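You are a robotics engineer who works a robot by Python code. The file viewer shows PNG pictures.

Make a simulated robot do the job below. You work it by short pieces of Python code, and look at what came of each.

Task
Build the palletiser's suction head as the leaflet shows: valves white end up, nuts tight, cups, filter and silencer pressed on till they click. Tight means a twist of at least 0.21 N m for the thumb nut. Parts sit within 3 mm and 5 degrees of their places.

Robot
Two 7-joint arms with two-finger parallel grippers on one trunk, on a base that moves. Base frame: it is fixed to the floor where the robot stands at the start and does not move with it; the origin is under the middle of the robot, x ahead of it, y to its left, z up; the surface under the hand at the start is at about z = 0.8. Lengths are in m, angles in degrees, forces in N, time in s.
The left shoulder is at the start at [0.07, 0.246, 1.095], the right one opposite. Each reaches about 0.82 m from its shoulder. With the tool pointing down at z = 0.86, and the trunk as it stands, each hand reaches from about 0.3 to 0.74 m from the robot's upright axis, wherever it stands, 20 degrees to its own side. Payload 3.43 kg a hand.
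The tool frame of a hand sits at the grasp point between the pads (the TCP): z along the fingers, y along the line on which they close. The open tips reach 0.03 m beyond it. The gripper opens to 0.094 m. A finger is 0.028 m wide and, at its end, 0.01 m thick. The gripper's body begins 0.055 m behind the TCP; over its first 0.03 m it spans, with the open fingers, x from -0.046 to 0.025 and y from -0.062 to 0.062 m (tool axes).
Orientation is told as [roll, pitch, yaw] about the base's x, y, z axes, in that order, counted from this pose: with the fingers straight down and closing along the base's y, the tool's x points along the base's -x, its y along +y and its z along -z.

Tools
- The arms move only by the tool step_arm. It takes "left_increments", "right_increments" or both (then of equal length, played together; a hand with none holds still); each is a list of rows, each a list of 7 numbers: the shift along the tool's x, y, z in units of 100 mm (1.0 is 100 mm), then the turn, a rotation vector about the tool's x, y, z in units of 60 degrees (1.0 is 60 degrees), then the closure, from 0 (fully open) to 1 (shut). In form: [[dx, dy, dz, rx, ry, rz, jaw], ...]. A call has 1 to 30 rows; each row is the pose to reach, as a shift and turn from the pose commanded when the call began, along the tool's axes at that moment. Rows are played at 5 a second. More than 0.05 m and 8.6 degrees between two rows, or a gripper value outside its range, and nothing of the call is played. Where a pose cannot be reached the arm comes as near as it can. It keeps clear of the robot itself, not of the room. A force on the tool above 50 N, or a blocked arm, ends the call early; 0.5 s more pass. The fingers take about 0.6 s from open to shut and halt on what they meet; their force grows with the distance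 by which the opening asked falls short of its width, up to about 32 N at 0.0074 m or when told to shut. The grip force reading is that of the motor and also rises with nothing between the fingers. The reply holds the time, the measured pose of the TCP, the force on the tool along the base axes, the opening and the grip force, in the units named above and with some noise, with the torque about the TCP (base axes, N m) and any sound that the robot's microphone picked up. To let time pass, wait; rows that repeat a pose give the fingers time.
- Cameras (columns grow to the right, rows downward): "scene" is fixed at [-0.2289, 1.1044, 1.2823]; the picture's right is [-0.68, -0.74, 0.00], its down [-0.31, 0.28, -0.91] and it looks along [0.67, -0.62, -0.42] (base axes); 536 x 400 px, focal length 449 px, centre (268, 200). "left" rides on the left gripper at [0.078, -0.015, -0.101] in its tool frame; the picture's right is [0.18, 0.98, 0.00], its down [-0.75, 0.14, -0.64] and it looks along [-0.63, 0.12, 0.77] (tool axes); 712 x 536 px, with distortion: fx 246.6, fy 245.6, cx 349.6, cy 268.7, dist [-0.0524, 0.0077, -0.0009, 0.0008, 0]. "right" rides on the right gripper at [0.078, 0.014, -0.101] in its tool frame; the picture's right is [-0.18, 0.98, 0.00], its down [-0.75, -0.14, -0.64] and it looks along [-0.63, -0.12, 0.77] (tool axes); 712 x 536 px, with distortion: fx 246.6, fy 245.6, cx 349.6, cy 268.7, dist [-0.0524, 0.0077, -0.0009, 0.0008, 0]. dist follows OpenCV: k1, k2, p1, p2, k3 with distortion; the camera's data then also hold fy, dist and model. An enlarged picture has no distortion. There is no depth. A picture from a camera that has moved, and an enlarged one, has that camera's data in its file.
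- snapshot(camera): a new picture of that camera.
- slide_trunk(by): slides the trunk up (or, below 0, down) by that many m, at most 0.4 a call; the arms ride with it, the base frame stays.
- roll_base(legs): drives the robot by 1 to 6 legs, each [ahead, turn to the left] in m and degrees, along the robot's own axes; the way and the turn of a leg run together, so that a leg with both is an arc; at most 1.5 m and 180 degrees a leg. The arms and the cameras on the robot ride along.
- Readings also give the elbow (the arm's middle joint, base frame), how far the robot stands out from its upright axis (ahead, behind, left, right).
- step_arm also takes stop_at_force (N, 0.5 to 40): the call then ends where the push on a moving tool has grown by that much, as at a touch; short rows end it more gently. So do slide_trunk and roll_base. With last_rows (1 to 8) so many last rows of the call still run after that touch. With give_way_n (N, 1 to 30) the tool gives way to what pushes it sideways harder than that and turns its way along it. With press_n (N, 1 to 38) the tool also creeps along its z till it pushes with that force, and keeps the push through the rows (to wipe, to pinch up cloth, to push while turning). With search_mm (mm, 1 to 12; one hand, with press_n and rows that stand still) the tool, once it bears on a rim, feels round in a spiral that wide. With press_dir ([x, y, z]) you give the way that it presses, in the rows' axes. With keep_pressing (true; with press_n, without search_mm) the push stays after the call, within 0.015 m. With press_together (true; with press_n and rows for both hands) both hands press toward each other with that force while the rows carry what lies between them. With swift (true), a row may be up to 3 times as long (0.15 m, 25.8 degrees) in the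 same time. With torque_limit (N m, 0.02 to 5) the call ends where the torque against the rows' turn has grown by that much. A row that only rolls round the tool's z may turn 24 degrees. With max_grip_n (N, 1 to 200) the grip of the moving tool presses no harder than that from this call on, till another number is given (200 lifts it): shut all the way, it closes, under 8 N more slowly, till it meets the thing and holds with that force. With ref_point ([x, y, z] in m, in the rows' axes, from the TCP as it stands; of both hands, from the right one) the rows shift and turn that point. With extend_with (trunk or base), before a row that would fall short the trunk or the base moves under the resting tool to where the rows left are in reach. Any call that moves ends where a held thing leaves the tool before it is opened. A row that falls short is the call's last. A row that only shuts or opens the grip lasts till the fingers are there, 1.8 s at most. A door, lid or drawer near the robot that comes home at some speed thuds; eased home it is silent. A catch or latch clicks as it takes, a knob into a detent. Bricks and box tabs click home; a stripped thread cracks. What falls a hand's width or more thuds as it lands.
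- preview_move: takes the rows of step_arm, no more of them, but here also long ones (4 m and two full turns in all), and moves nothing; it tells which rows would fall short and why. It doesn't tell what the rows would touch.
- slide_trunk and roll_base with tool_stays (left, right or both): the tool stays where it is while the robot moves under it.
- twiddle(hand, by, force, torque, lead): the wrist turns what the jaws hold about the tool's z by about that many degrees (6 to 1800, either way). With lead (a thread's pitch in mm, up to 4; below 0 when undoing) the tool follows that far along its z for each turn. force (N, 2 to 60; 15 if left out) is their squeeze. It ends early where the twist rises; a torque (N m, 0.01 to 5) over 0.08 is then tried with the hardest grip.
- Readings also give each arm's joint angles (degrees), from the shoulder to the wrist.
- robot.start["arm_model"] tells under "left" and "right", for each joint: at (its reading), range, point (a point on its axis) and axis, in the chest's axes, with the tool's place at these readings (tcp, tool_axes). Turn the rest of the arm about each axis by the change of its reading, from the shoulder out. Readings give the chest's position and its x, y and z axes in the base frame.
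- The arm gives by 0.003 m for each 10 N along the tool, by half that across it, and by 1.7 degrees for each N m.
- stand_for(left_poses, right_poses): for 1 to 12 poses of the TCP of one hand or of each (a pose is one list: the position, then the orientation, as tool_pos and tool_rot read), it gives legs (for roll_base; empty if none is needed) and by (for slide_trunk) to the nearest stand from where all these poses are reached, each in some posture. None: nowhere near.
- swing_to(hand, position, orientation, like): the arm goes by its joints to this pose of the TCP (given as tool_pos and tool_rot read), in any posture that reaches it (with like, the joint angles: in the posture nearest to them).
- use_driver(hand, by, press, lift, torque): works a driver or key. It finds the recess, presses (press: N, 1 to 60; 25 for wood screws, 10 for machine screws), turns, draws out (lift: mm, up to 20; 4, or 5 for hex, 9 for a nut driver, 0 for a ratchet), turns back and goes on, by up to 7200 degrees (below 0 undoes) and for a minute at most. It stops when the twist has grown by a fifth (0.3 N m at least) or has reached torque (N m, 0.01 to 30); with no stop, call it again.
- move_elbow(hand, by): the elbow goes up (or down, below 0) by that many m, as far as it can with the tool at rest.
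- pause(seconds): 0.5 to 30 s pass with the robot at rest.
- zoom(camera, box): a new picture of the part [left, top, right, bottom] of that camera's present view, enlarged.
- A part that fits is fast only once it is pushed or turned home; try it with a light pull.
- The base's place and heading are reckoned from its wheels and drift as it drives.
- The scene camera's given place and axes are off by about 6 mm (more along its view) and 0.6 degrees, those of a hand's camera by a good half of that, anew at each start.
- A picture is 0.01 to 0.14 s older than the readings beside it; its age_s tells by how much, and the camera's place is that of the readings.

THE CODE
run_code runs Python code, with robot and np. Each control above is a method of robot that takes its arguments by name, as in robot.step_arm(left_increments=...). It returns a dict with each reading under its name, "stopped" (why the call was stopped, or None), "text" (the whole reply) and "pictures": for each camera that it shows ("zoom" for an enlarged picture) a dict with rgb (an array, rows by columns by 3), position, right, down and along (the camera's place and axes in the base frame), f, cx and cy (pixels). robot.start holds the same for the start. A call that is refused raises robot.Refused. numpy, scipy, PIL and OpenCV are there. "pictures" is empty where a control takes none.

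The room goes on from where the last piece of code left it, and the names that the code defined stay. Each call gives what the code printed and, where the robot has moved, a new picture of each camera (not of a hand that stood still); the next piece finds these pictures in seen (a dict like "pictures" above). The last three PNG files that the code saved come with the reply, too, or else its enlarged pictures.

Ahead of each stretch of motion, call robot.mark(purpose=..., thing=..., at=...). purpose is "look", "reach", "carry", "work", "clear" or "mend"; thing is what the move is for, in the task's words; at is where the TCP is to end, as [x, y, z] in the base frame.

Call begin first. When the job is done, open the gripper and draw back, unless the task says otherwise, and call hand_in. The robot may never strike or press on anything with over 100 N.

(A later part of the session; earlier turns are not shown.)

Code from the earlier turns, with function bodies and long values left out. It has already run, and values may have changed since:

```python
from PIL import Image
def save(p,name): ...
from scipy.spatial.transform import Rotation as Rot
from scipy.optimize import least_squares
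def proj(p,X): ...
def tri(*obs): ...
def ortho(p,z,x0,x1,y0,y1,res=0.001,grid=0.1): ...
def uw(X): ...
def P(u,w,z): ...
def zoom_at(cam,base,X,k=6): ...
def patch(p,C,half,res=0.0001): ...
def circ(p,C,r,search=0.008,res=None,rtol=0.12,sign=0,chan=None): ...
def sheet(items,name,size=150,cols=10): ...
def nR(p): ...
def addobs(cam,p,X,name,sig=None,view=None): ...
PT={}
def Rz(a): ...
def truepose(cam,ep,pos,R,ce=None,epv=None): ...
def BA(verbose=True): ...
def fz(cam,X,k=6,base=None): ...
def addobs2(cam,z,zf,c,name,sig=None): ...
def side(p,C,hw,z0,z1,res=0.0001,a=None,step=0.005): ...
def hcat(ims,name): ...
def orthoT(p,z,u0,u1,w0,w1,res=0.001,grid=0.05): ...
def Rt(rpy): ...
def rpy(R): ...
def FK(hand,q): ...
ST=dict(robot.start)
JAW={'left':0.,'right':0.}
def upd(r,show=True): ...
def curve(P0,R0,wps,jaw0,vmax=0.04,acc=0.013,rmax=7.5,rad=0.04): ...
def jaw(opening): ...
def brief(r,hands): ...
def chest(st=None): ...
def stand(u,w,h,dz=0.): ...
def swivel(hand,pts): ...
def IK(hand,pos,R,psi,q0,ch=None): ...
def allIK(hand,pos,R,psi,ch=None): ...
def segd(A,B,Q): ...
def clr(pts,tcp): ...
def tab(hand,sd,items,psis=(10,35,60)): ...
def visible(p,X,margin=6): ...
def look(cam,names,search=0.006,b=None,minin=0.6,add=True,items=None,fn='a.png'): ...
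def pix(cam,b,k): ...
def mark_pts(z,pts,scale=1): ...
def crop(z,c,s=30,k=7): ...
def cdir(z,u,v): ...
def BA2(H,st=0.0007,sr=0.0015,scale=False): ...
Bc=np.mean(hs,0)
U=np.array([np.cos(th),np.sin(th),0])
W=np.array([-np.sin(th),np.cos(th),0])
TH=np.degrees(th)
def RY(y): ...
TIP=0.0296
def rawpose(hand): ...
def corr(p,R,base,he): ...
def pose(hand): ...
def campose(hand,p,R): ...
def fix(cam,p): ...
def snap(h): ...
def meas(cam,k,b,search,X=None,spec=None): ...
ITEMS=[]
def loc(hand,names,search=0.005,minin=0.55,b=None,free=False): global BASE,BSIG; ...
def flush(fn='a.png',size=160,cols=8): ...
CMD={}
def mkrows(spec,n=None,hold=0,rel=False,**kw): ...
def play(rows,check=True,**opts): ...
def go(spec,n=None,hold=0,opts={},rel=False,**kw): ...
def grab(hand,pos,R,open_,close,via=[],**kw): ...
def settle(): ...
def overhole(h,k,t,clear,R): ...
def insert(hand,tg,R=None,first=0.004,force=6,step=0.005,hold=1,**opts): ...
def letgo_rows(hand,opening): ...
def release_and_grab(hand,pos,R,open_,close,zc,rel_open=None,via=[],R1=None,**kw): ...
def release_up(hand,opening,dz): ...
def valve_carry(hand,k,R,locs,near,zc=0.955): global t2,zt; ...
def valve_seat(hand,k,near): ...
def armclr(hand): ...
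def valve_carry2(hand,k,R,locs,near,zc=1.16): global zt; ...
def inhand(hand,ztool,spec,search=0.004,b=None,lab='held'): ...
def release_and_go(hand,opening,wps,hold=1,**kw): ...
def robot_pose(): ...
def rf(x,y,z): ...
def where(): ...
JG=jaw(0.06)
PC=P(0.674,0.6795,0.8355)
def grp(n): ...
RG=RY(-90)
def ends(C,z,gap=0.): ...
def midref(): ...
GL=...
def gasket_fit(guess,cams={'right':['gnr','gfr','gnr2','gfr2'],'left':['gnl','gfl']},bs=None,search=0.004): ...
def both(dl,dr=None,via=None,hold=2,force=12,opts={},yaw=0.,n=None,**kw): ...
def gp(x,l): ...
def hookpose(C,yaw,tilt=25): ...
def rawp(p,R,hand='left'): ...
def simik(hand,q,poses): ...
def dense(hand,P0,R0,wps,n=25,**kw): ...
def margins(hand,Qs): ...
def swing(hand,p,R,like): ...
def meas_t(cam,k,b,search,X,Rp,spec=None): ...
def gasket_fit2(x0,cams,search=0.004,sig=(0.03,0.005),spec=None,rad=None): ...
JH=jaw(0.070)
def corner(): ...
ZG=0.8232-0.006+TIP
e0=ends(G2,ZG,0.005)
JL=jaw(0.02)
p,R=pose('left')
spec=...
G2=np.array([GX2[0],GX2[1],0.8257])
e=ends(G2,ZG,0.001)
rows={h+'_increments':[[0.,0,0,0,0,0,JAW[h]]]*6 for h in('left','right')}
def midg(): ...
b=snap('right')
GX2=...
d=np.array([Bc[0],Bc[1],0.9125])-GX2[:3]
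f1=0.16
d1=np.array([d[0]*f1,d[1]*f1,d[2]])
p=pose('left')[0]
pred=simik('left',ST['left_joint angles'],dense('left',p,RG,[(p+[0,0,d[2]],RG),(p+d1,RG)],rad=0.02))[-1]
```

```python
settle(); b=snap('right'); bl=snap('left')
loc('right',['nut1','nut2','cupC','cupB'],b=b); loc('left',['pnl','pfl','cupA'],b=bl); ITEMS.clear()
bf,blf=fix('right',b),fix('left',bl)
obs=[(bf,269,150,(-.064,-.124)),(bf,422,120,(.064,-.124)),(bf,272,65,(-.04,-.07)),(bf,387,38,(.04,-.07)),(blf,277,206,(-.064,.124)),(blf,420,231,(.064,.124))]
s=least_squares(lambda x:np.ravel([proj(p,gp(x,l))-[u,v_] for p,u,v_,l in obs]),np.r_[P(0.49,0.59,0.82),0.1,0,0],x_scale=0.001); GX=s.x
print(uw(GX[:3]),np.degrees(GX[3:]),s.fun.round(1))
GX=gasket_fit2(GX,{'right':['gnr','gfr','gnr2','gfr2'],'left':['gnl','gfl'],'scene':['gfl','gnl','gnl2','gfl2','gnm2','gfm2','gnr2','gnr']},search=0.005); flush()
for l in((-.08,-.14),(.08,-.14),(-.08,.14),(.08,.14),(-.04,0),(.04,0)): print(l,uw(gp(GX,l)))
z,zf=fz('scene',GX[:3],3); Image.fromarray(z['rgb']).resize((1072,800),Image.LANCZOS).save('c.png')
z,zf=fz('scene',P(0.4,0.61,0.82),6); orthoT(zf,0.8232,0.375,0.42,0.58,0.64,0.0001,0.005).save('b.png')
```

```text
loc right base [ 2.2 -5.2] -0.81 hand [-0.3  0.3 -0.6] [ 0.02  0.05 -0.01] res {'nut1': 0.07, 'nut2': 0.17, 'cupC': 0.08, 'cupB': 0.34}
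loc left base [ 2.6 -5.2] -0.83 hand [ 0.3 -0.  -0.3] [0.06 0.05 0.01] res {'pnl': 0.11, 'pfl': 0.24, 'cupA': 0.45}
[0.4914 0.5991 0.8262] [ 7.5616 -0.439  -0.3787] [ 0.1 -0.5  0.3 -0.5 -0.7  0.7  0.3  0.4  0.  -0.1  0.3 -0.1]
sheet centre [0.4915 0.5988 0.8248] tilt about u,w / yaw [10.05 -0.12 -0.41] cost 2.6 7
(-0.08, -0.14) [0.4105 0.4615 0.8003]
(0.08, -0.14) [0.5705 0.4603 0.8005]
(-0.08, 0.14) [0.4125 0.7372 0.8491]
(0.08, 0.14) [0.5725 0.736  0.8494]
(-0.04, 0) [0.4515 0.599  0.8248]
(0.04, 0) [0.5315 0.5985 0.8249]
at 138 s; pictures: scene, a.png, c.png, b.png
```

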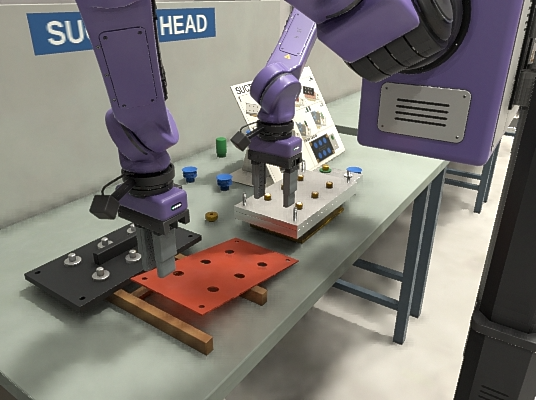

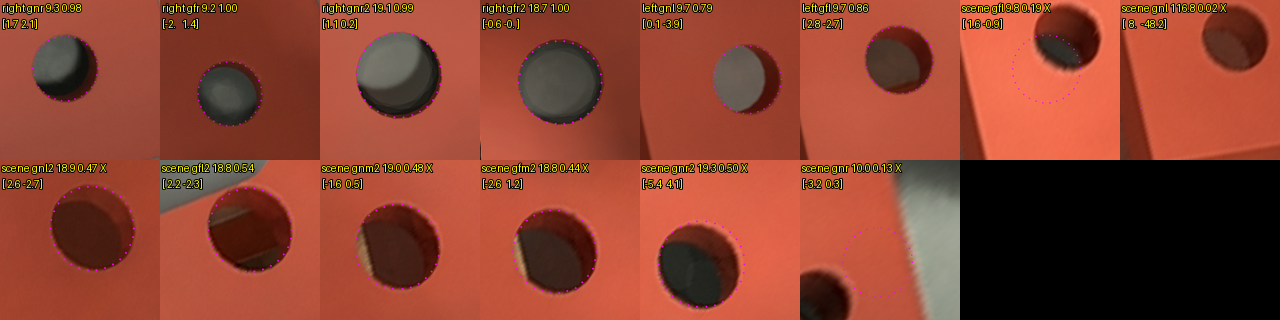

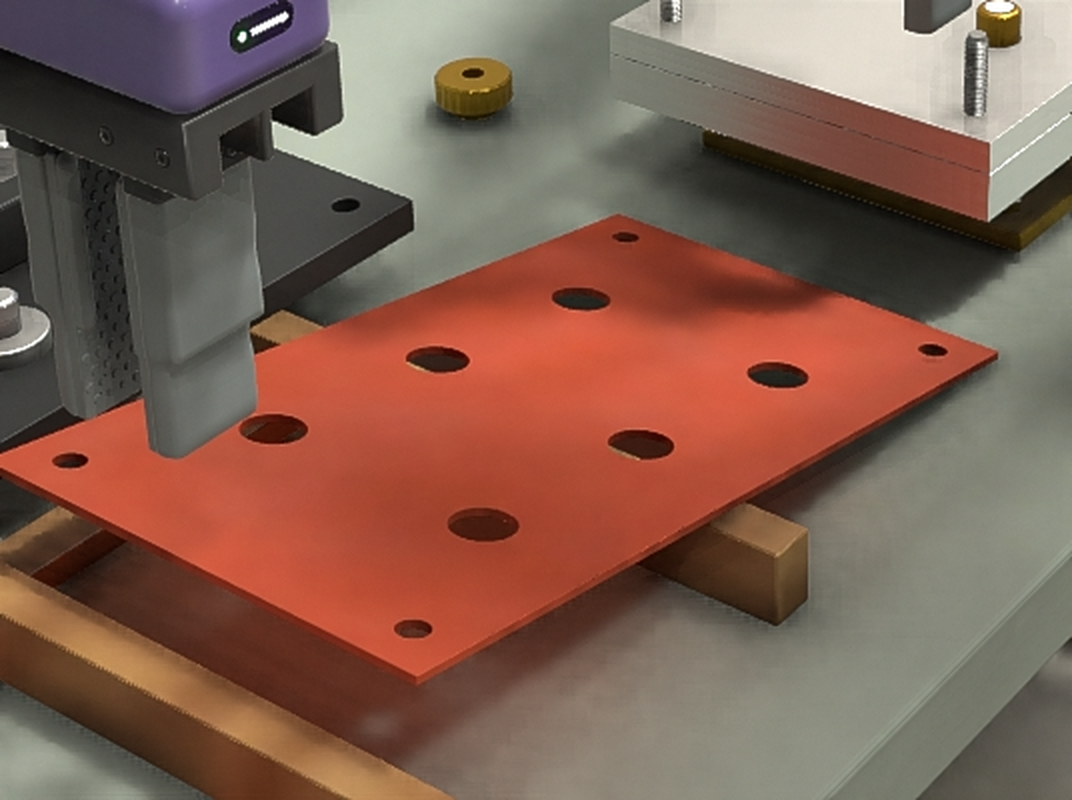

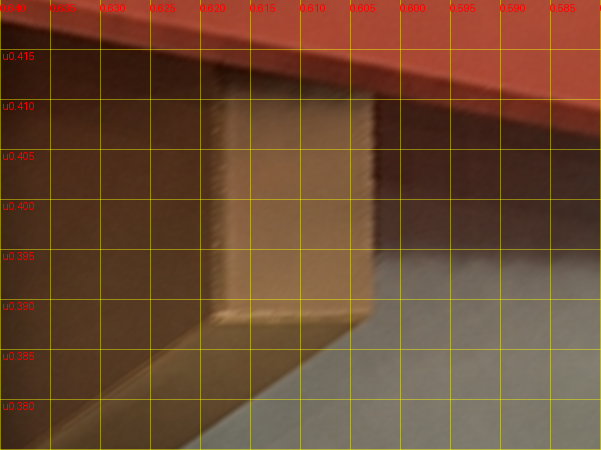

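```python
gy=np.degrees(GX[5]); Hc=GX[:3].copy()
pH,RH=hookpose(Hc+0.0008*W+[0,0,0.012],gy,25); pD,_=hookpose(Hc+0.0008*W+[0,0,-0.004],gy,25)
pU,RU=hookpose(Hc+[0,0,0.085],0,35); pB,_=hookpose(Bc+[0,0,0.045],0,35); pE,_=hookpose(Bc+[0,0,0.015],0,35)
p,R=pose('left')
for psi in(None,65):
    q=ST['left_joint angles'] if psi is None else IK('left',*rawp(p,R),psi,ST['left_joint angles'])[0]
    print(psi,np.round(q))
    q=margins('left',simik('left',q,dense('left',p,R,[(pH+[0,0,0.02],RH),(pD,RH)])))
    q=margins('left',simik('left',q,dense('left',pD,RH,[(pU,RU)])))
    q=margins('left',simik('left',q,dense('left',pU,RU,[(pB,RU),(pE,RU)])))
p,R=pose('right'); pr=P(0.509,0.11,0.975)
q=margins('right',simik('right',ST['right_joint angles'],dense('right',p,R,[(p+[0,0,0.04],R),(pr,RG)])))
```

```text
None [149.  53.  -6. 130. -77. -44. -32.]
  end [109.  52.  23. 121. -77. -21. -40.] psi 51 margins [ 21.  75. 124.  14.  86. 120. 132.] min|q6| 21.0
  end [123.  74.  24. 128. -57. -41. -54.] psi 69 margins [ 47.  73. 123.  16.  87. 123. 118.] min|q6| 21.0
  end [114.  -8.  35. 108. -64.   5. -10.] psi 33 margins [ 47.  15. 109.  15.  92. 124. 118.] min|q6| 0.0
65 [154.  74.  -4. 130. -82. -66. -27.]
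  end [104.  57.  30. 121. -81. -27. -37.] psi 57 margins [ 17.  72. 117.  14.  82.  98. 135.] min|q6| 27.0
  end [116.  77.  32. 128. -60. -44. -52.] psi 72 margins [ 54.  70. 115.  16.  83. 120. 120.] min|q6| 27.0
  end [ 100.    8.   48.  108. -101.  -16.   20.] psi 57 margins [ 54.  31.  98.  15.  63. 120. 121.] min|q6| 12.0
  end [146.  66.  12. 135.  68.  69. -52.] psi 64 margins [ 24.  27.  87.   8.  85.  95. 120.] min|q6| 64.0
at 138 s; pictures: none, as the robot has not moved
```

```python
robot.mark(purpose='mend',thing='gasket',at=[float(x) for x in pD])
r=upd(robot.move_elbow(hand='left',by=-0.06),False); brief(r,['left']); armclr('left'); CMD.clear()
p,R=pose('right'); pr=P(0.509,0.112,0.955)
r=go({'left':[(pH+[0,0,0.02],RH,JH),(pH,RH,JH)],'right':[(p+[0,0,0.025]-0.04*W,R,JG),(pr,RG,0.)]},rel=True,hold=2,acc=0.008)
armclr('left')
b=snap('right'); loc('right',['v1','v6','cupD','snr','sfr'],b=b)
loc('left',['pnr','nut1','pfr','cupA','nut2'])
GX=gasket_fit2(GX,{'left':['gnl','gfl','gnl2','gfl2'],'scene':['gfl','gnl','gnm2','gfm2','gnr2','gfr2','gnr','gfr']},search=0.004); flush()
print('corner - hole',((uw(corner())-uw(GX[:3]))*1000).round(1),rpy(pose('left')[1])-[0,0,TH])
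```

```text
t=139.1 stopped=None
 left: pos [0.3005, 0.8394, 0.9344] rot [0.4, -0.3, -76.4] F [0.1, 1.2, 0.0] T [-0.05, -0.01, -0.01] open 0.0202 grip 0.1 q [152.5, 69.8, -4.1, 129.8, -80.4, -62.1, -28.4] elbow [0.0559, 0.9518, 1.3267] chest [0.0571, 0.4152, 1.2542] 
left psi 61 elbow [0.267 0.916 1.328] leaflet clearance of axis 0.565
t=142.4 stopped=None
 left: pos [0.3377, 0.6975, 0.8694] rot [0.1, -24.7, -76.6] F [0.1, 0.0, -0.4] T [0.0, -0.01, 0.03] open 0.07 grip 0.0 q [108.6, 57.8, 27.4, 123.2, -79.5, -29.1, -35.8] elbow [0.1574, 0.9445, 1.2803]
 right: pos [0.4704, 0.226, 0.9568] rot [0.3, 0.0, -76.3] F [0.5, 0.1, 0.4] T [0.03, 0.02, 0.04] open 0.0936 grip 0.0 q [142.0, 63.1, 11.6, 133.6, 68.2, 63.8, -48.9] elbow [0.3568, -0.0196, 1.3437] chest [0.0555, 0.4141, 1.2521] {'left_mean force': [-0.22, 0.21, -0.23], 'right_mean force': [0.35, -0.29, -0.12], "left joints allow a turn about the tool's z of": [140.0, -350.0], "right joints allow a turn about the tool's z of": [230.0, -130.0]}
left psi 58 elbow [0.361 0.885 1.28 ] leaflet clearance of axis 0.417
loc right base [ 2.8 -5.4] -0.8 hand [ 0.1 -0.1 -0.8] [-0.04 -0.01  0.01] res {'cupD': 0.17, 'snr': 0.26, 'sfr': 0.25}
loc left base [ 2.8 -5.6] -0.83 hand [ 0.1 -0.2 -0.8] [ 0.    0.11 -0.02] res {'pnr': 0.13, 'cupA': 0.46}
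sheet centre [0.491  0.5986 0.8251] tilt about u,w / yaw [10.11 -0.02 -0.41] cost 3.1 9
corner - hole [-1.2  0.8 10.9] [ -0.0158 -24.6747 -90.1906]
at 142 s; pictures: scene, right, left, a.png
```

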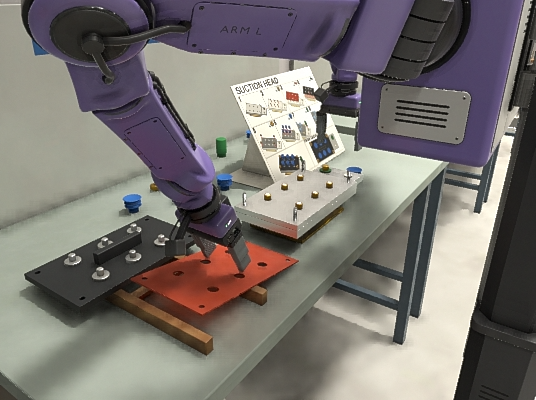

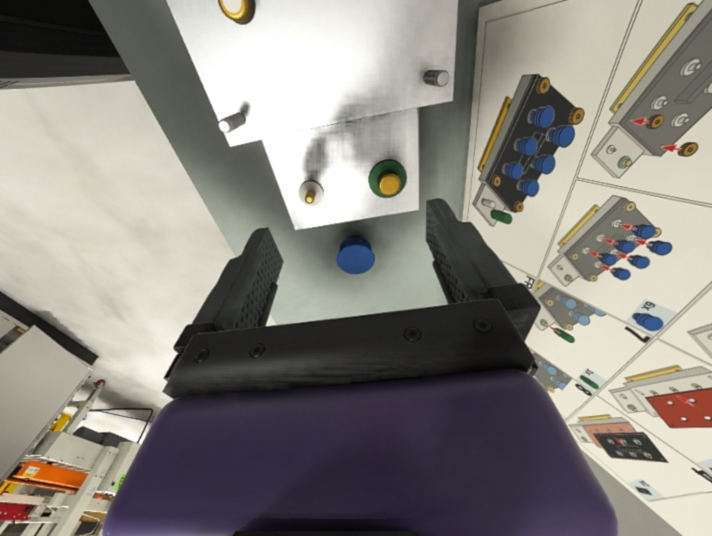

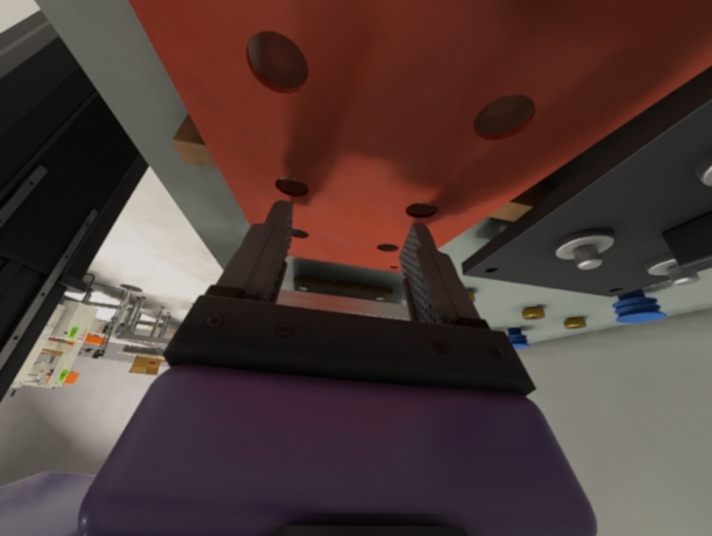

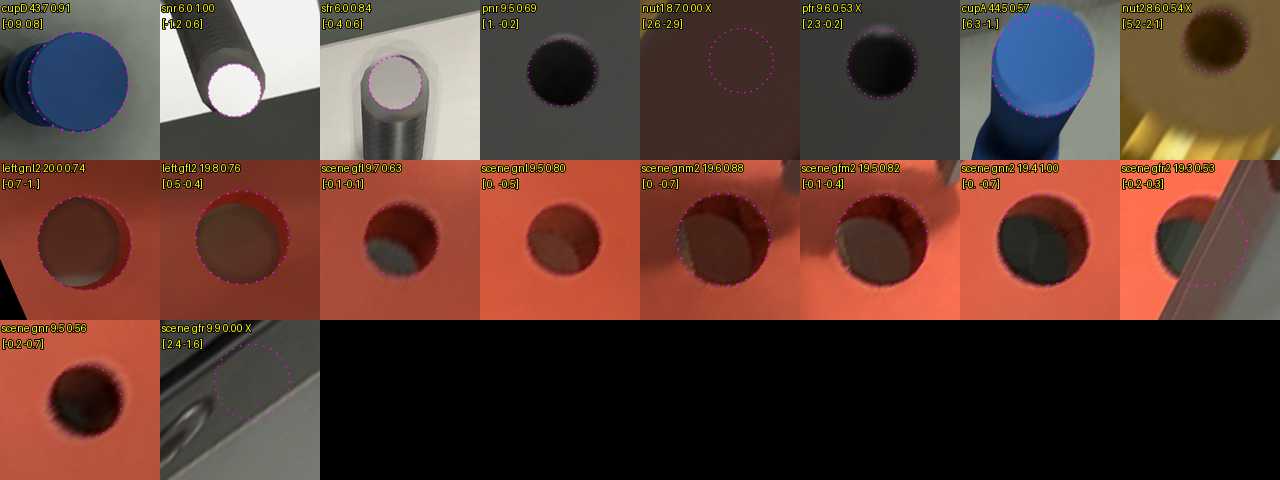

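```python
cc=corner(); p,R=pose('left'); tg=p+(GX[:3]+0.0006*W-0.0005*U+[0,0,-0.0044]-cc)
r=insert('left',tg,force=4)
print('corner - hole',((uw(corner())-uw(GX[:3]))*1000).round(1))
assert (corner()-GX[:3])[2]<-0.003
r=play({'left_increments':[[0.,0,0,0,0,0,jaw(0.056)]]*3})
GX=gasket_fit2(GX,{'left':['gnl2','gfl2'],'scene':['gfl','gnl','gnl2','gnr2','gnr']},search=0.004); flush()
print('corner - hole',((uw(corner())-uw(GX[:3]))*1000).round(1))
z,zf=fz('scene',GX[:3],6); save(z,'c.png')
```

```text
t=143.8 stopped=None
 left: pos [0.34, 0.6967, 0.8555] rot [0.0, -24.7, -76.6] F [0.3, 0.0, 0.6] T [0.0, 0.02, 0.0] open 0.07 grip 0.1 q [105.6, 55.9, 28.1, 120.9, -80.3, -26.7, -36.5] elbow [0.1662, 0.9391, 1.2752] chest [0.0556, 0.4142, 1.2521] {"left joints allow a turn about the tool's z of": [130.0, -350.0]}
 off [ 1.5 -0.8  1.4]
corner - hole [ 0.8 -0.6 -3. ]
t=144.8 stopped=None
 left: pos [0.3403, 0.6968, 0.8555] rot [0.0, -24.7, -76.6] F [-0.5, -0.1, 1.0] T [-0.06, 0.03, -0.02] open 0.06 grip 15.9 q [105.6, 55.9, 28.1, 120.9, -80.2, -26.8, -36.6] elbow [0.1662, 0.9391, 1.2752] chest [0.0555, 0.4141, 1.2521] {'left_mean force': [0.12, 0.27, 0.54], 'right_mean force': [0.0, -0.04, -0.24], "left joints allow a turn about the tool's z of": [130.0, -350.0]}
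sheet centre [0.4914 0.5978 0.8249] tilt about u,w / yaw [10.07 -0.25 -0.49] cost 16.2 7
corner - hole [ 0.7  0.3 -2.7]
at 145 s; pictures: scene, left, a.png, c.png
```

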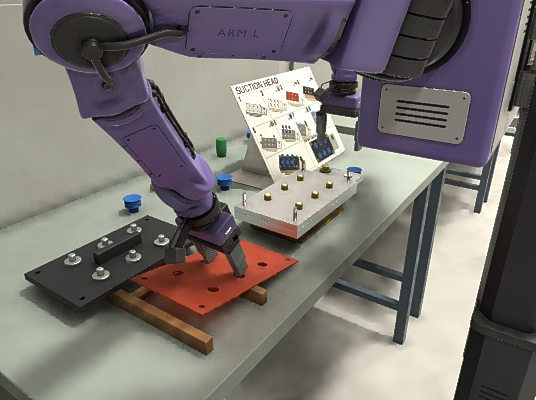

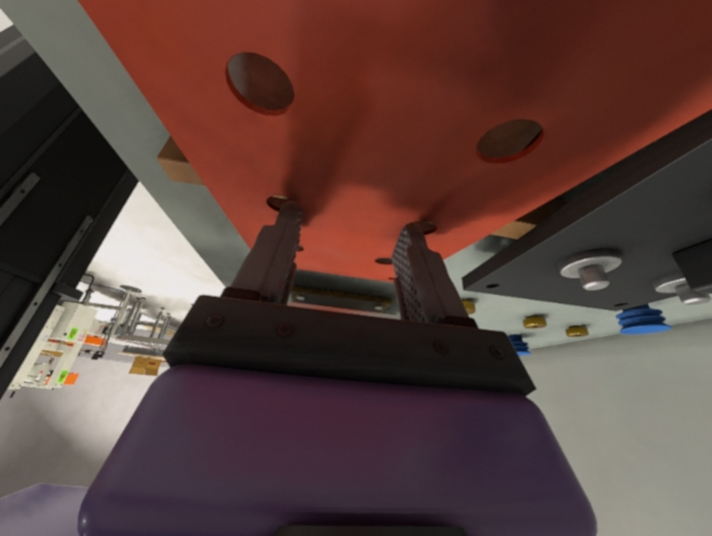

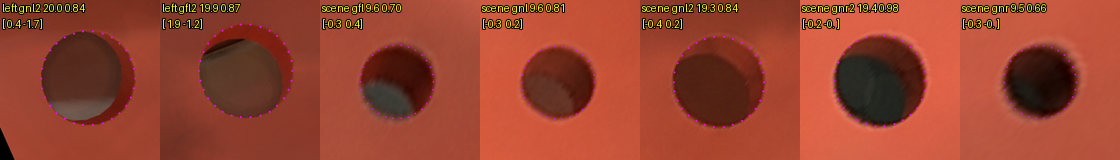

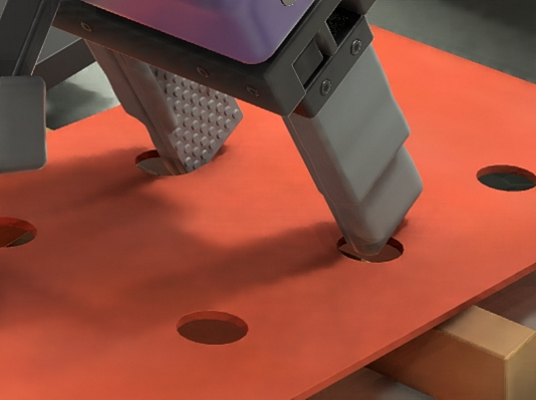

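```python
JP=JAW['left']; cc=corner()
p1,R1_=hookpose(cc+[0,0,0.006],gy,26); p2,R2_=hookpose(cc+[0,0,0.022]+0.004*W,0.1,34.7)
robot.mark(purpose='carry',thing='gasket',at=[float(x) for x in pE])
r=go({'left':[(p1,R1_,JP),(p2,R2_,JP)]},rel=True,n=7,hold=2,rad=0.004)
def gcheck(cams={'left':['gnl2','gfl2'],'scene':['gfl','gnl','gnl2','gnr2','gfr2','gnr','gfr']},x0=None):
    x=np.r_[corner()+[0,0,0.0028],0,0,0] if x0 is None else x0
    x=gasket_fit2(x,cams,search=0.007); ITEMS.clear(); x=gasket_fit2(x,cams,search=0.003)
    print('corner - hole',((uw(corner())-uw(x[:3]))*1000).round(1)); return x
GX=gcheck()
r=upd(robot.pause(seconds=3),False); brief(r,['left'])
GX=gcheck(x0=GX); flush()
```

```text
t=146.7 stopped=None
 left: pos [0.3382, 0.7069, 0.8768] rot [-0.2, -34.9, -76.5] F [-0.1, -1.3, -1.7] T [0.0, 0.01, 0.02] open 0.06 grip 15.9 q [101.9, 69.2, 34.8, 120.1, -58.9, -32.5, -62.6] elbow [0.1072, 0.9581, 1.2527] chest [0.0556, 0.4144, 1.2521] {'left_mean force': [-0.41, -0.26, -1.88], 'right_mean force': [0.08, -0.14, -0.52], "left joints allow a turn about the tool's z of": [110.0, -340.0]}
sheet centre [0.4915 0.6026 0.8461] tilt about u,w / yaw [-0.03 -0.04 -0.4 ] cost 23.1 8
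sheet centre [0.4915 0.6026 0.8461] tilt about u,w / yaw [-0.03 -0.05 -0.39] cost 22.9 8
corner - hole [ 0.8  0.1 -2.2]
t=149.7 stopped=None
 left: pos [0.3384, 0.7069, 0.8768] rot [-0.1, -34.9, -76.5] F [0.0, 0.6, -1.3] T [0.05, -0.03, -0.05] open 0.06 grip 15.9 q [101.9, 69.2, 34.8, 120.1, -58.9, -32.4, -62.6] elbow [0.1072, 0.9581, 1.2527] chest [0.0556, 0.4143, 1.2521] {'left_mean force': [0.05, -0.1, -1.68], 'right_mean force': [0.01, 0.04, 0.02]}
sheet centre [0.4917 0.6026 0.8463] tilt about u,w / yaw [-0.04 -0.1  -0.39] cost 21.4 8
sheet centre [0.4917 0.6026 0.8463] tilt about u,w / yaw [-0.05 -0.1  -0.39] cost 21.1 8
corner - hole [ 0.8 -0.  -2.3]
at 150 s; pictures: scene, left, a.png
```

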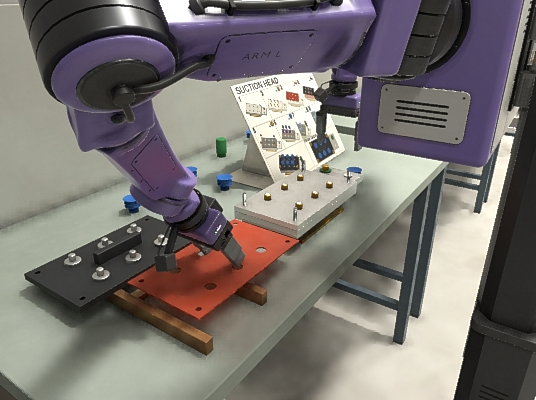

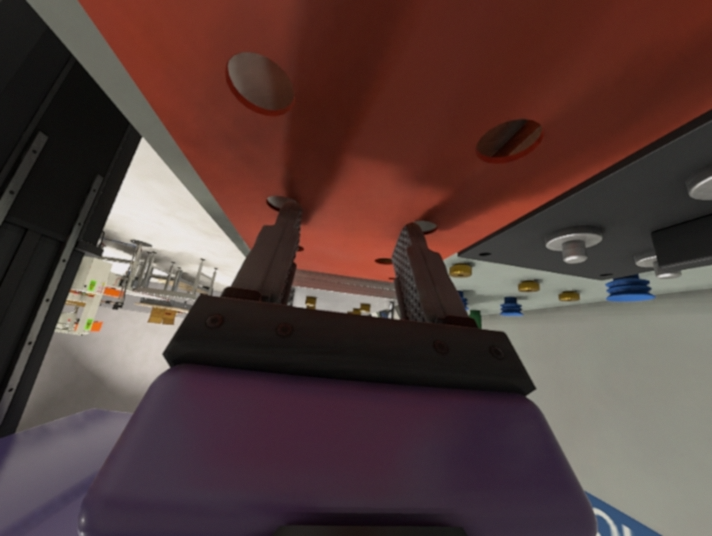

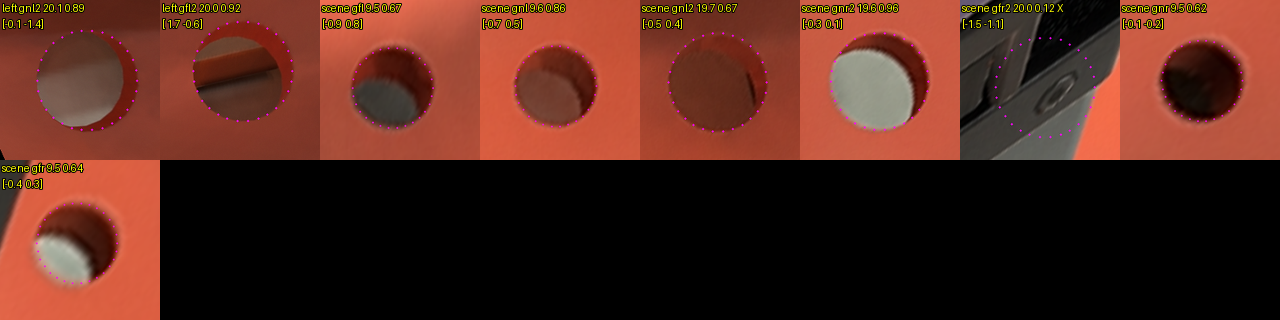

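```python
def sheet_target(x,C,hand='left'):
    """tool pose that brings the held sheet (pose x) level and square, with its centre at C"""
    p,R=pose(hand); Q=Rot.from_rotvec(x[3]*U+x[4]*W+[0,0,x[5]]).inv().as_matrix(); return np.array(C)+Q@(p-x[:3]),Q@R
p,R=pose('left'); pt,Rt_=sheet_target(GX,[Bc[0],Bc[1],0.9015]); zc=pt[2]+0.009
wps=[(np.array([p[0],p[1],zc]),R),(np.array([pt[0],pt[1],zc]),Rt_),(pt,Rt_)]
margins('left',simik('left',ST['left_joint angles'],dense('left',p,R,wps+[(pt-[0,0,0.025],Rt_)],rad=0.015)))
r=go({'left':[(a,b_,JP) for a,b_ in wps]},rel=True,hold=2,acc=0.005,vmax=0.022,rad=0.015); armclr('left')
b=snap('right'); loc('right',['cupD'],b=b)
GX=gcheck({'left':['gnl2','gfl2'],'right':['gnr','gfr'],'scene':['gfl','gnl','gnl2','gnr2','gfr2','gnr','gfr']}); flush()
for k in('nl','fl','nr','fr'): print(k,((uw(gp(GX,GL['g'+k]))-uw(PT['s'+k]))*1000).round(1))
z,zf=fz('right',P(0.509,0.176,0.9),2,base=b); save(z,'b.png')
```

```text
end [102.   7.  47. 108. -99. -14.  20.] psi 55 margins [ 55.  30.  99.  15.  65. 120. 110.] min|q6| 13.0
t=154.6 stopped=None
 left: pos [0.4259, 0.4159, 0.9317] rot [-0.1, -34.7, -76.0] F [-0.7, -0.4, -1.8] T [-0.04, 0.01, 0.0] open 0.06 grip 16.5 q [101.7, 10.5, 51.0, 109.9, -93.7, -19.9, 16.1] elbow [0.3279, 0.7745, 1.297] chest [0.0545, 0.4137, 1.2557] {'left_mean force': [0.25, 0.18, -1.5], 'right_mean force': [0.06, 0.04, 0.09], "left joints allow a turn about the tool's z of": [260.0, -160.0]}
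left psi 59 elbow [0.489 0.682 1.296] leaflet clearance of axis 0.194
loc right base [ 2.9 -5.4] -0.82 hand [ 0.1  0.2 -0.1] [ 0.01 -0.    0.  ] res {'cupD': 0.04}
sheet centre [0.5088 0.301  0.903 ] tilt about u,w / yaw [ 0.2  -0.11  0.16] cost 10.2 8
sheet centre [0.5089 0.3009 0.9029] tilt about u,w / yaw [0.11 0.12 0.16] cost 11.7 9
corner - hole [ 0.3 -1.5 -4.1]
nl [-0.   1.3 12.7]
fl [-0.   1.7 12.4]
nr [ 0.7  1.3 12.2]
fr [ 0.7  1.7 11.9]
at 155 s; pictures: scene, left, a.png, b.png
```

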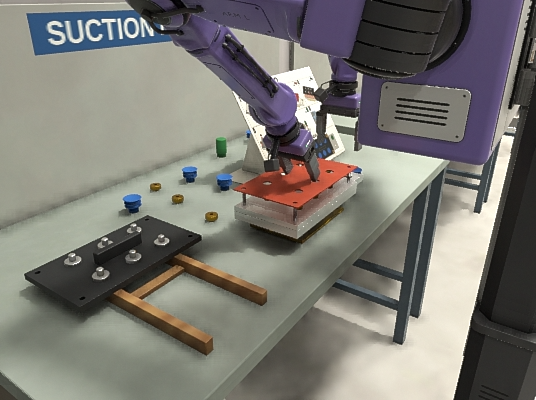

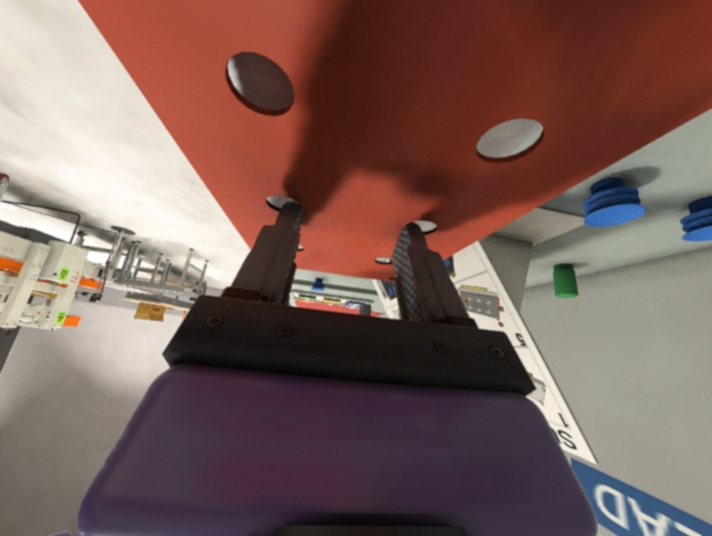

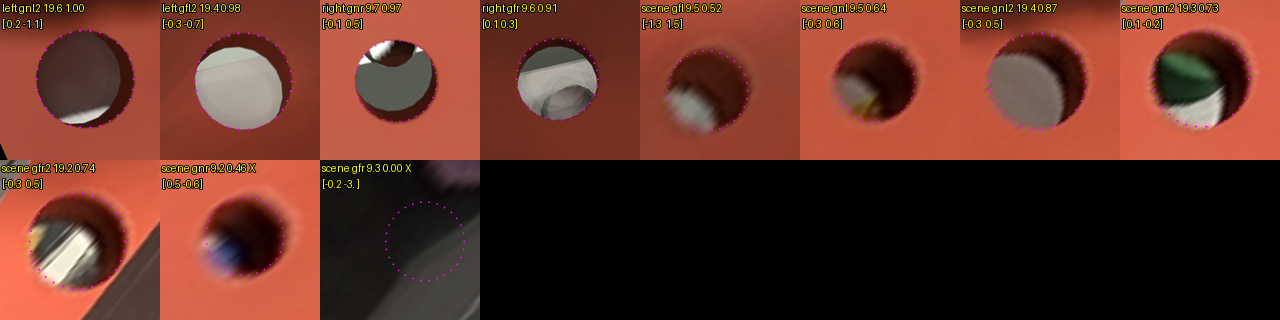

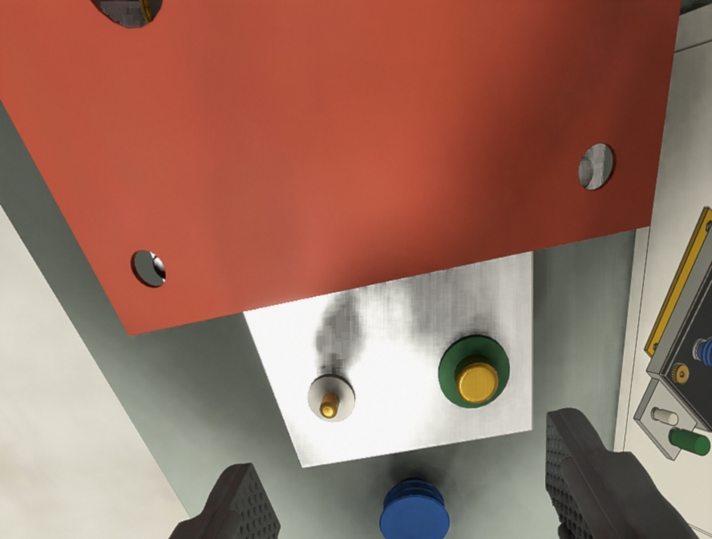

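```python
CAMS={'right':['gnr','gfr'],'scene':['gfl','gnl','gnl2','gnr2','gfr2']}
def report(x):
    for k in('nl','fl','nr','fr'): print(k,((uw(gp(x,GL['g'+k]))-uw(PT['s'+k]))*1000).round(1),end='  ')
    print()
def nudge(hand,d,n=3,hold=2,yaw=0.,force=None,pivot=None):
    p,R=pose(hand); Q=Rz(np.radians(yaw)); pv=p if pivot is None else np.array(pivot); tg=pv+Q@(p-pv)+np.array(d)
    rv=np.degrees(Rot.from_matrix(R.T@Q@R).as_rotvec())/60
    rows=[[*map(float,R.T@(tg-p)*i/n/0.1),*map(float,rv*i/n),float(JAW[hand])] for i in range(1,n+1)]; rows+=[rows[-1]]*hold
    return play({hand+'_increments':rows},**({'stop_at_force':force} if force else {}))
GX=gasket_fit2(GX,CAMS,search=0.003); report(GX); ITEMS.clear()
d=np.array([Bc[0],Bc[1],0.8907+0.0025+0.0025])-GX[:3]; print(uw(d))
c0=corner(); r=nudge('left',d*[0.8,0.8,1])
x=GX.copy(); x[:3]+=corner()-c0
GX=gasket_fit2(x,CAMS,search=0.003); report(GX); flush()
z,zf=fz('right',P(0.509,0.176,0.9),2); save(z,'b.png')
```

```text
sheet centre [0.5088 0.3013 0.903 ] tilt about u,w / yaw [ 0.1  -0.    0.16] cost 0.6 6
nl [-0.1  1.7 12.5]  fl [-0.1  2.  12.5]  nr [ 0.6  1.7 12.1]  fr [ 0.6  2.  12.1]  
[-0.0003 -0.0018 -0.0073]
t=155.7 stopped=None
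 left: pos [0.4268, 0.415, 0.9247] rot [-0.1, -34.7, -76.0] F [0.3, -0.4, -1.6] T [0.0, 0.04, -0.01] open 0.06 grip 15.9 q [100.6, 9.9, 50.7, 108.9, -95.7, -19.5, 17.3] elbow [0.329, 0.7704, 1.2908] chest [0.0545, 0.4137, 1.2557] {'left_mean force': [0.14, 0.18, -1.98], 'right_mean force': [0.2, 0.16, -0.08], "left joints allow a turn about the tool's z of": [260.0, -160.0]}
sheet centre [0.5083 0.2996 0.8948] tilt about u,w / yaw [0.09 0.01 0.2 ] cost 0.4 6
nl [-0.7 -0.1  4.4]  fl [-0.7  0.3  4.3]  nr [ 0.2 -0.1  4. ]  fr [0.2 0.3 3.9]
at 156 s; pictures: scene, left, a.png, b.png
```

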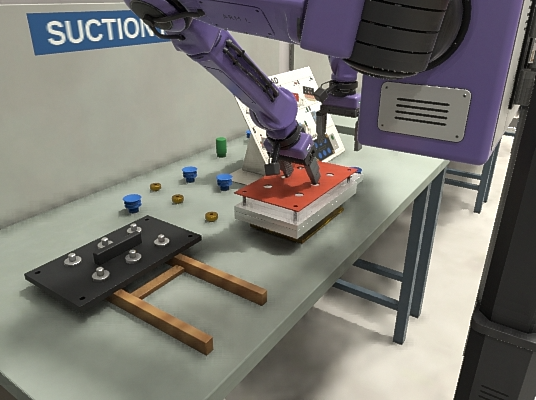

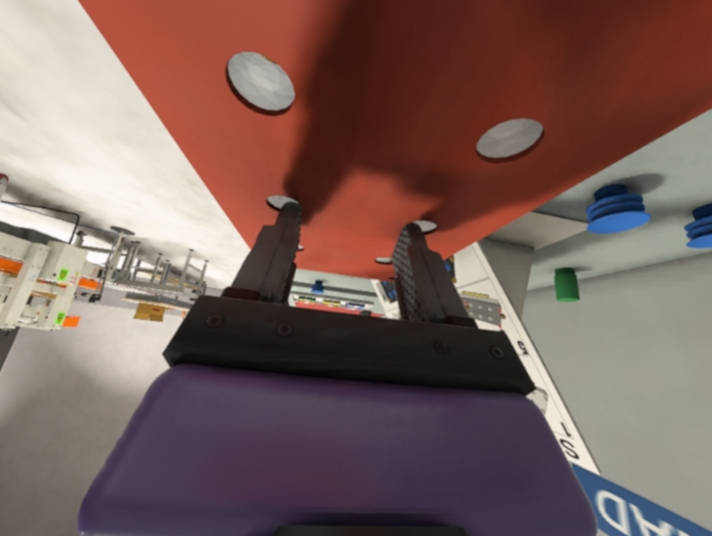

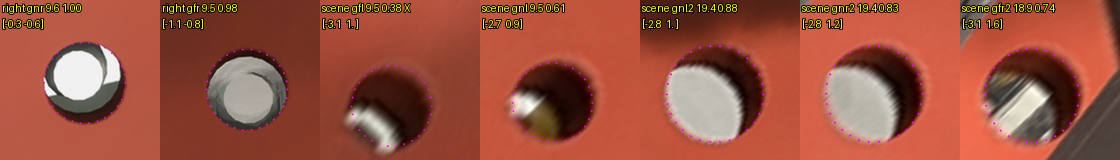

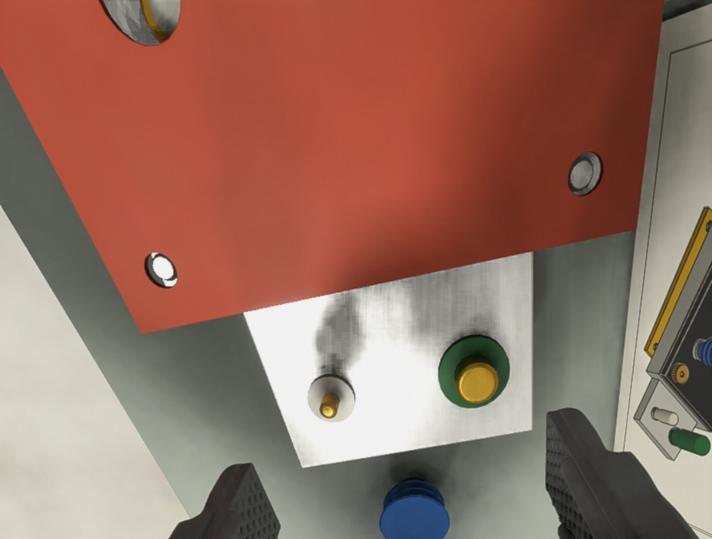

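```python
c0=corner(); r=nudge('left',0.0003*U+0.0003*W+[0,0,0.8812-GX[2]],n=5,force=4)
x=GX.copy(); x[:3]+=corner()-c0
GX=gasket_fit2(x,{'right':['gnr','gfr'],'scene':['gnl2','gnr2','gfr2','gnl']},search=0.003); report(GX); flush()
z,zf=fz('right',P(0.509,0.176,0.9),2); save(z,'b.png'); z,zf=fz('scene',Bc+[0,0,0.02],3.5); Image.fromarray(z['rgb']).resize((1072,800),Image.LANCZOS).save('c.png')
```

```text
t=157.3 stopped=None
 left: pos [0.4271, 0.4139, 0.9116] rot [-0.2, -34.7, -76.0] F [0.3, 0.2, -1.6] T [-0.01, 0.03, -0.03] open 0.06 grip 15.5 q [98.6, 9.3, 50.1, 107.4, -98.2, -18.9, 18.2] elbow [0.3302, 0.7687, 1.279] chest [0.0545, 0.4136, 1.2557] {'left_mean force': [-0.23, -0.05, -2.23], 'right_mean force': [0.17, -0.08, 0.56], "left joints allow a turn about the tool's z of": [260.0, -160.0]}
sheet centre [0.5085 0.2993 0.8816] tilt about u,w / yaw [0.09 0.1  0.21] cost 0.6 5
nl [-0.5 -0.5 -8.8]  fl [-0.5  0.  -9. ]  nr [ 0.4 -0.4 -9.2]  fr [ 0.4  0.  -9.4]
at 157 s; pictures: scene, left, a.png, b.png, c.png
```

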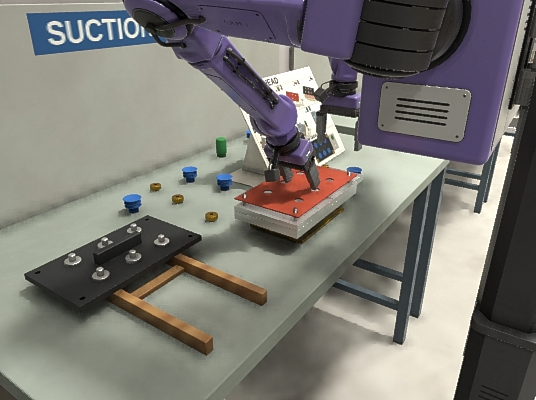

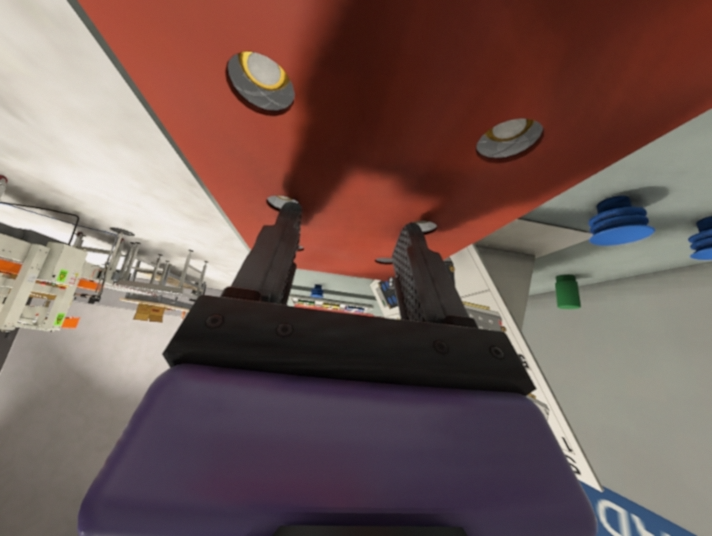

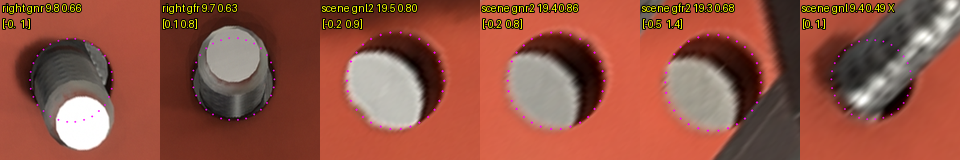

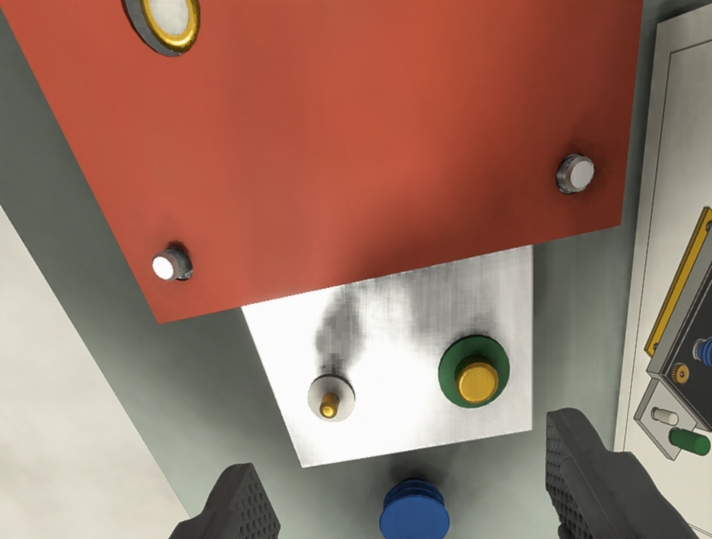

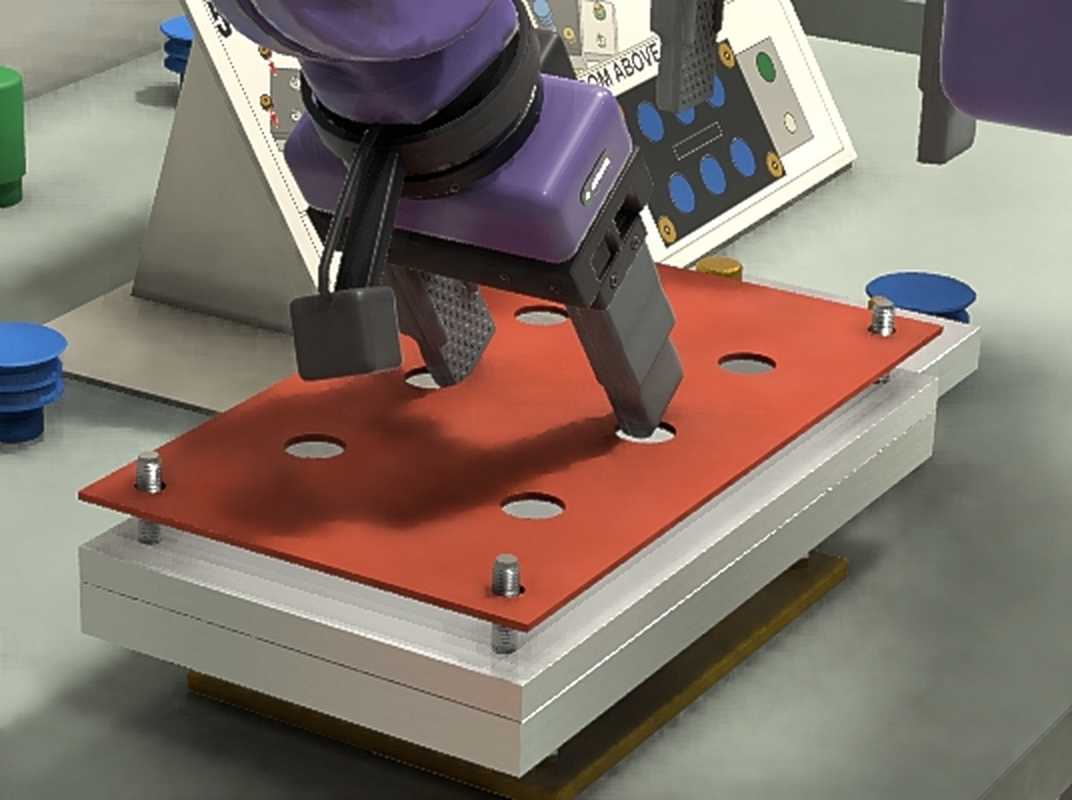

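```python
p,R=pose('left'); J1=jaw(0.069); J2=jaw(0.032); ph=np.array([PC[0],PC[1],0.915])
wps=[(p+[0,0,0.045],R,J1),(ph+[0,0,0.05],RG,J2),(ph,RG,J2)]
margins('left',simik('left',ST['left_joint angles'],dense('left',p,R,[(a,b_) for a,b_,_ in wps])))
robot.mark(purpose='clear',thing='gasket',at=[float(x) for x in p])
r=play({'left_increments':letgo_rows('left',0.069)*2}); JAW['left']=J1
robot.mark(purpose='reach',thing='plate',at=[float(PC[0]),float(PC[1]),0.869])
r=go({'left':wps},rel=True,hold=2); armclr('left')
z,zf=fz('scene',Bc+[0,0,0.01],3.5); Image.fromarray(z['rgb']).resize((1072,800),Image.LANCZOS).save('c.png')
GX=gasket_fit2(np.r_[Bc+[0,0,0.0025],0,0,0],{'scene':['gnl','gfl','gnr','gfr','gnl2']},search=0.003); ITEMS.clear()
b=snap('left'); loc('left',['pnl','pfl','pnr','pfr','cupA','nut1'],b=b); flush()
```

```text
end [106.  40.  41.  89. -57. -62. -37.] psi 54 margins [ 57.  32.  96.  31.  68.  97. 135.] min|q6| 19.0
t=158.1 stopped=None
 left: pos [0.4267, 0.4142, 0.9116] rot [-0.2, -34.7, -76.0] F [-0.4, 0.8, 0.2] T [0.01, 0.0, -0.02] open 0.0688 grip 0.1 q [98.6, 9.3, 50.0, 107.5, -98.3, -18.9, 18.3] elbow [0.3302, 0.7687, 1.279] chest [0.0544, 0.4136, 1.2557] {'left_mean force': [-0.15, 0.03, -0.68], 'right_mean force': [0.16, -0.31, 0.02], "left joints allow a turn about the tool's z of": [260.0, -160.0]}
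t=162.0 stopped=None
 left: pos [0.4961, 0.8189, 0.9141] rot [0.5, 0.0, -76.4] F [-0.3, 0.6, -1.1] T [-0.05, 0.02, 0.0] open 0.0323 grip 0.1 q [106.1, 40.7, 41.1, 89.5, -57.8, -61.6, -36.8] elbow [0.2356, 0.8989, 1.3015] chest [0.0545, 0.4137, 1.2562] {'left_mean force': [0.12, -0.04, -0.35], 'right_mean force': [-0.05, 0.07, 0.14], "left joints allow a turn about the tool's z of": [140.0, -280.0]}
left psi 54 elbow [0.426 0.824 1.299] leaflet clearance of axis 0.466
sheet centre [0.5086 0.2995 0.8652] tilt about u,w / yaw [0. 0. 0.] cost 0.0 0
loc: nothing found
at 162 s; pictures: scene, left, c.png, a.png
```

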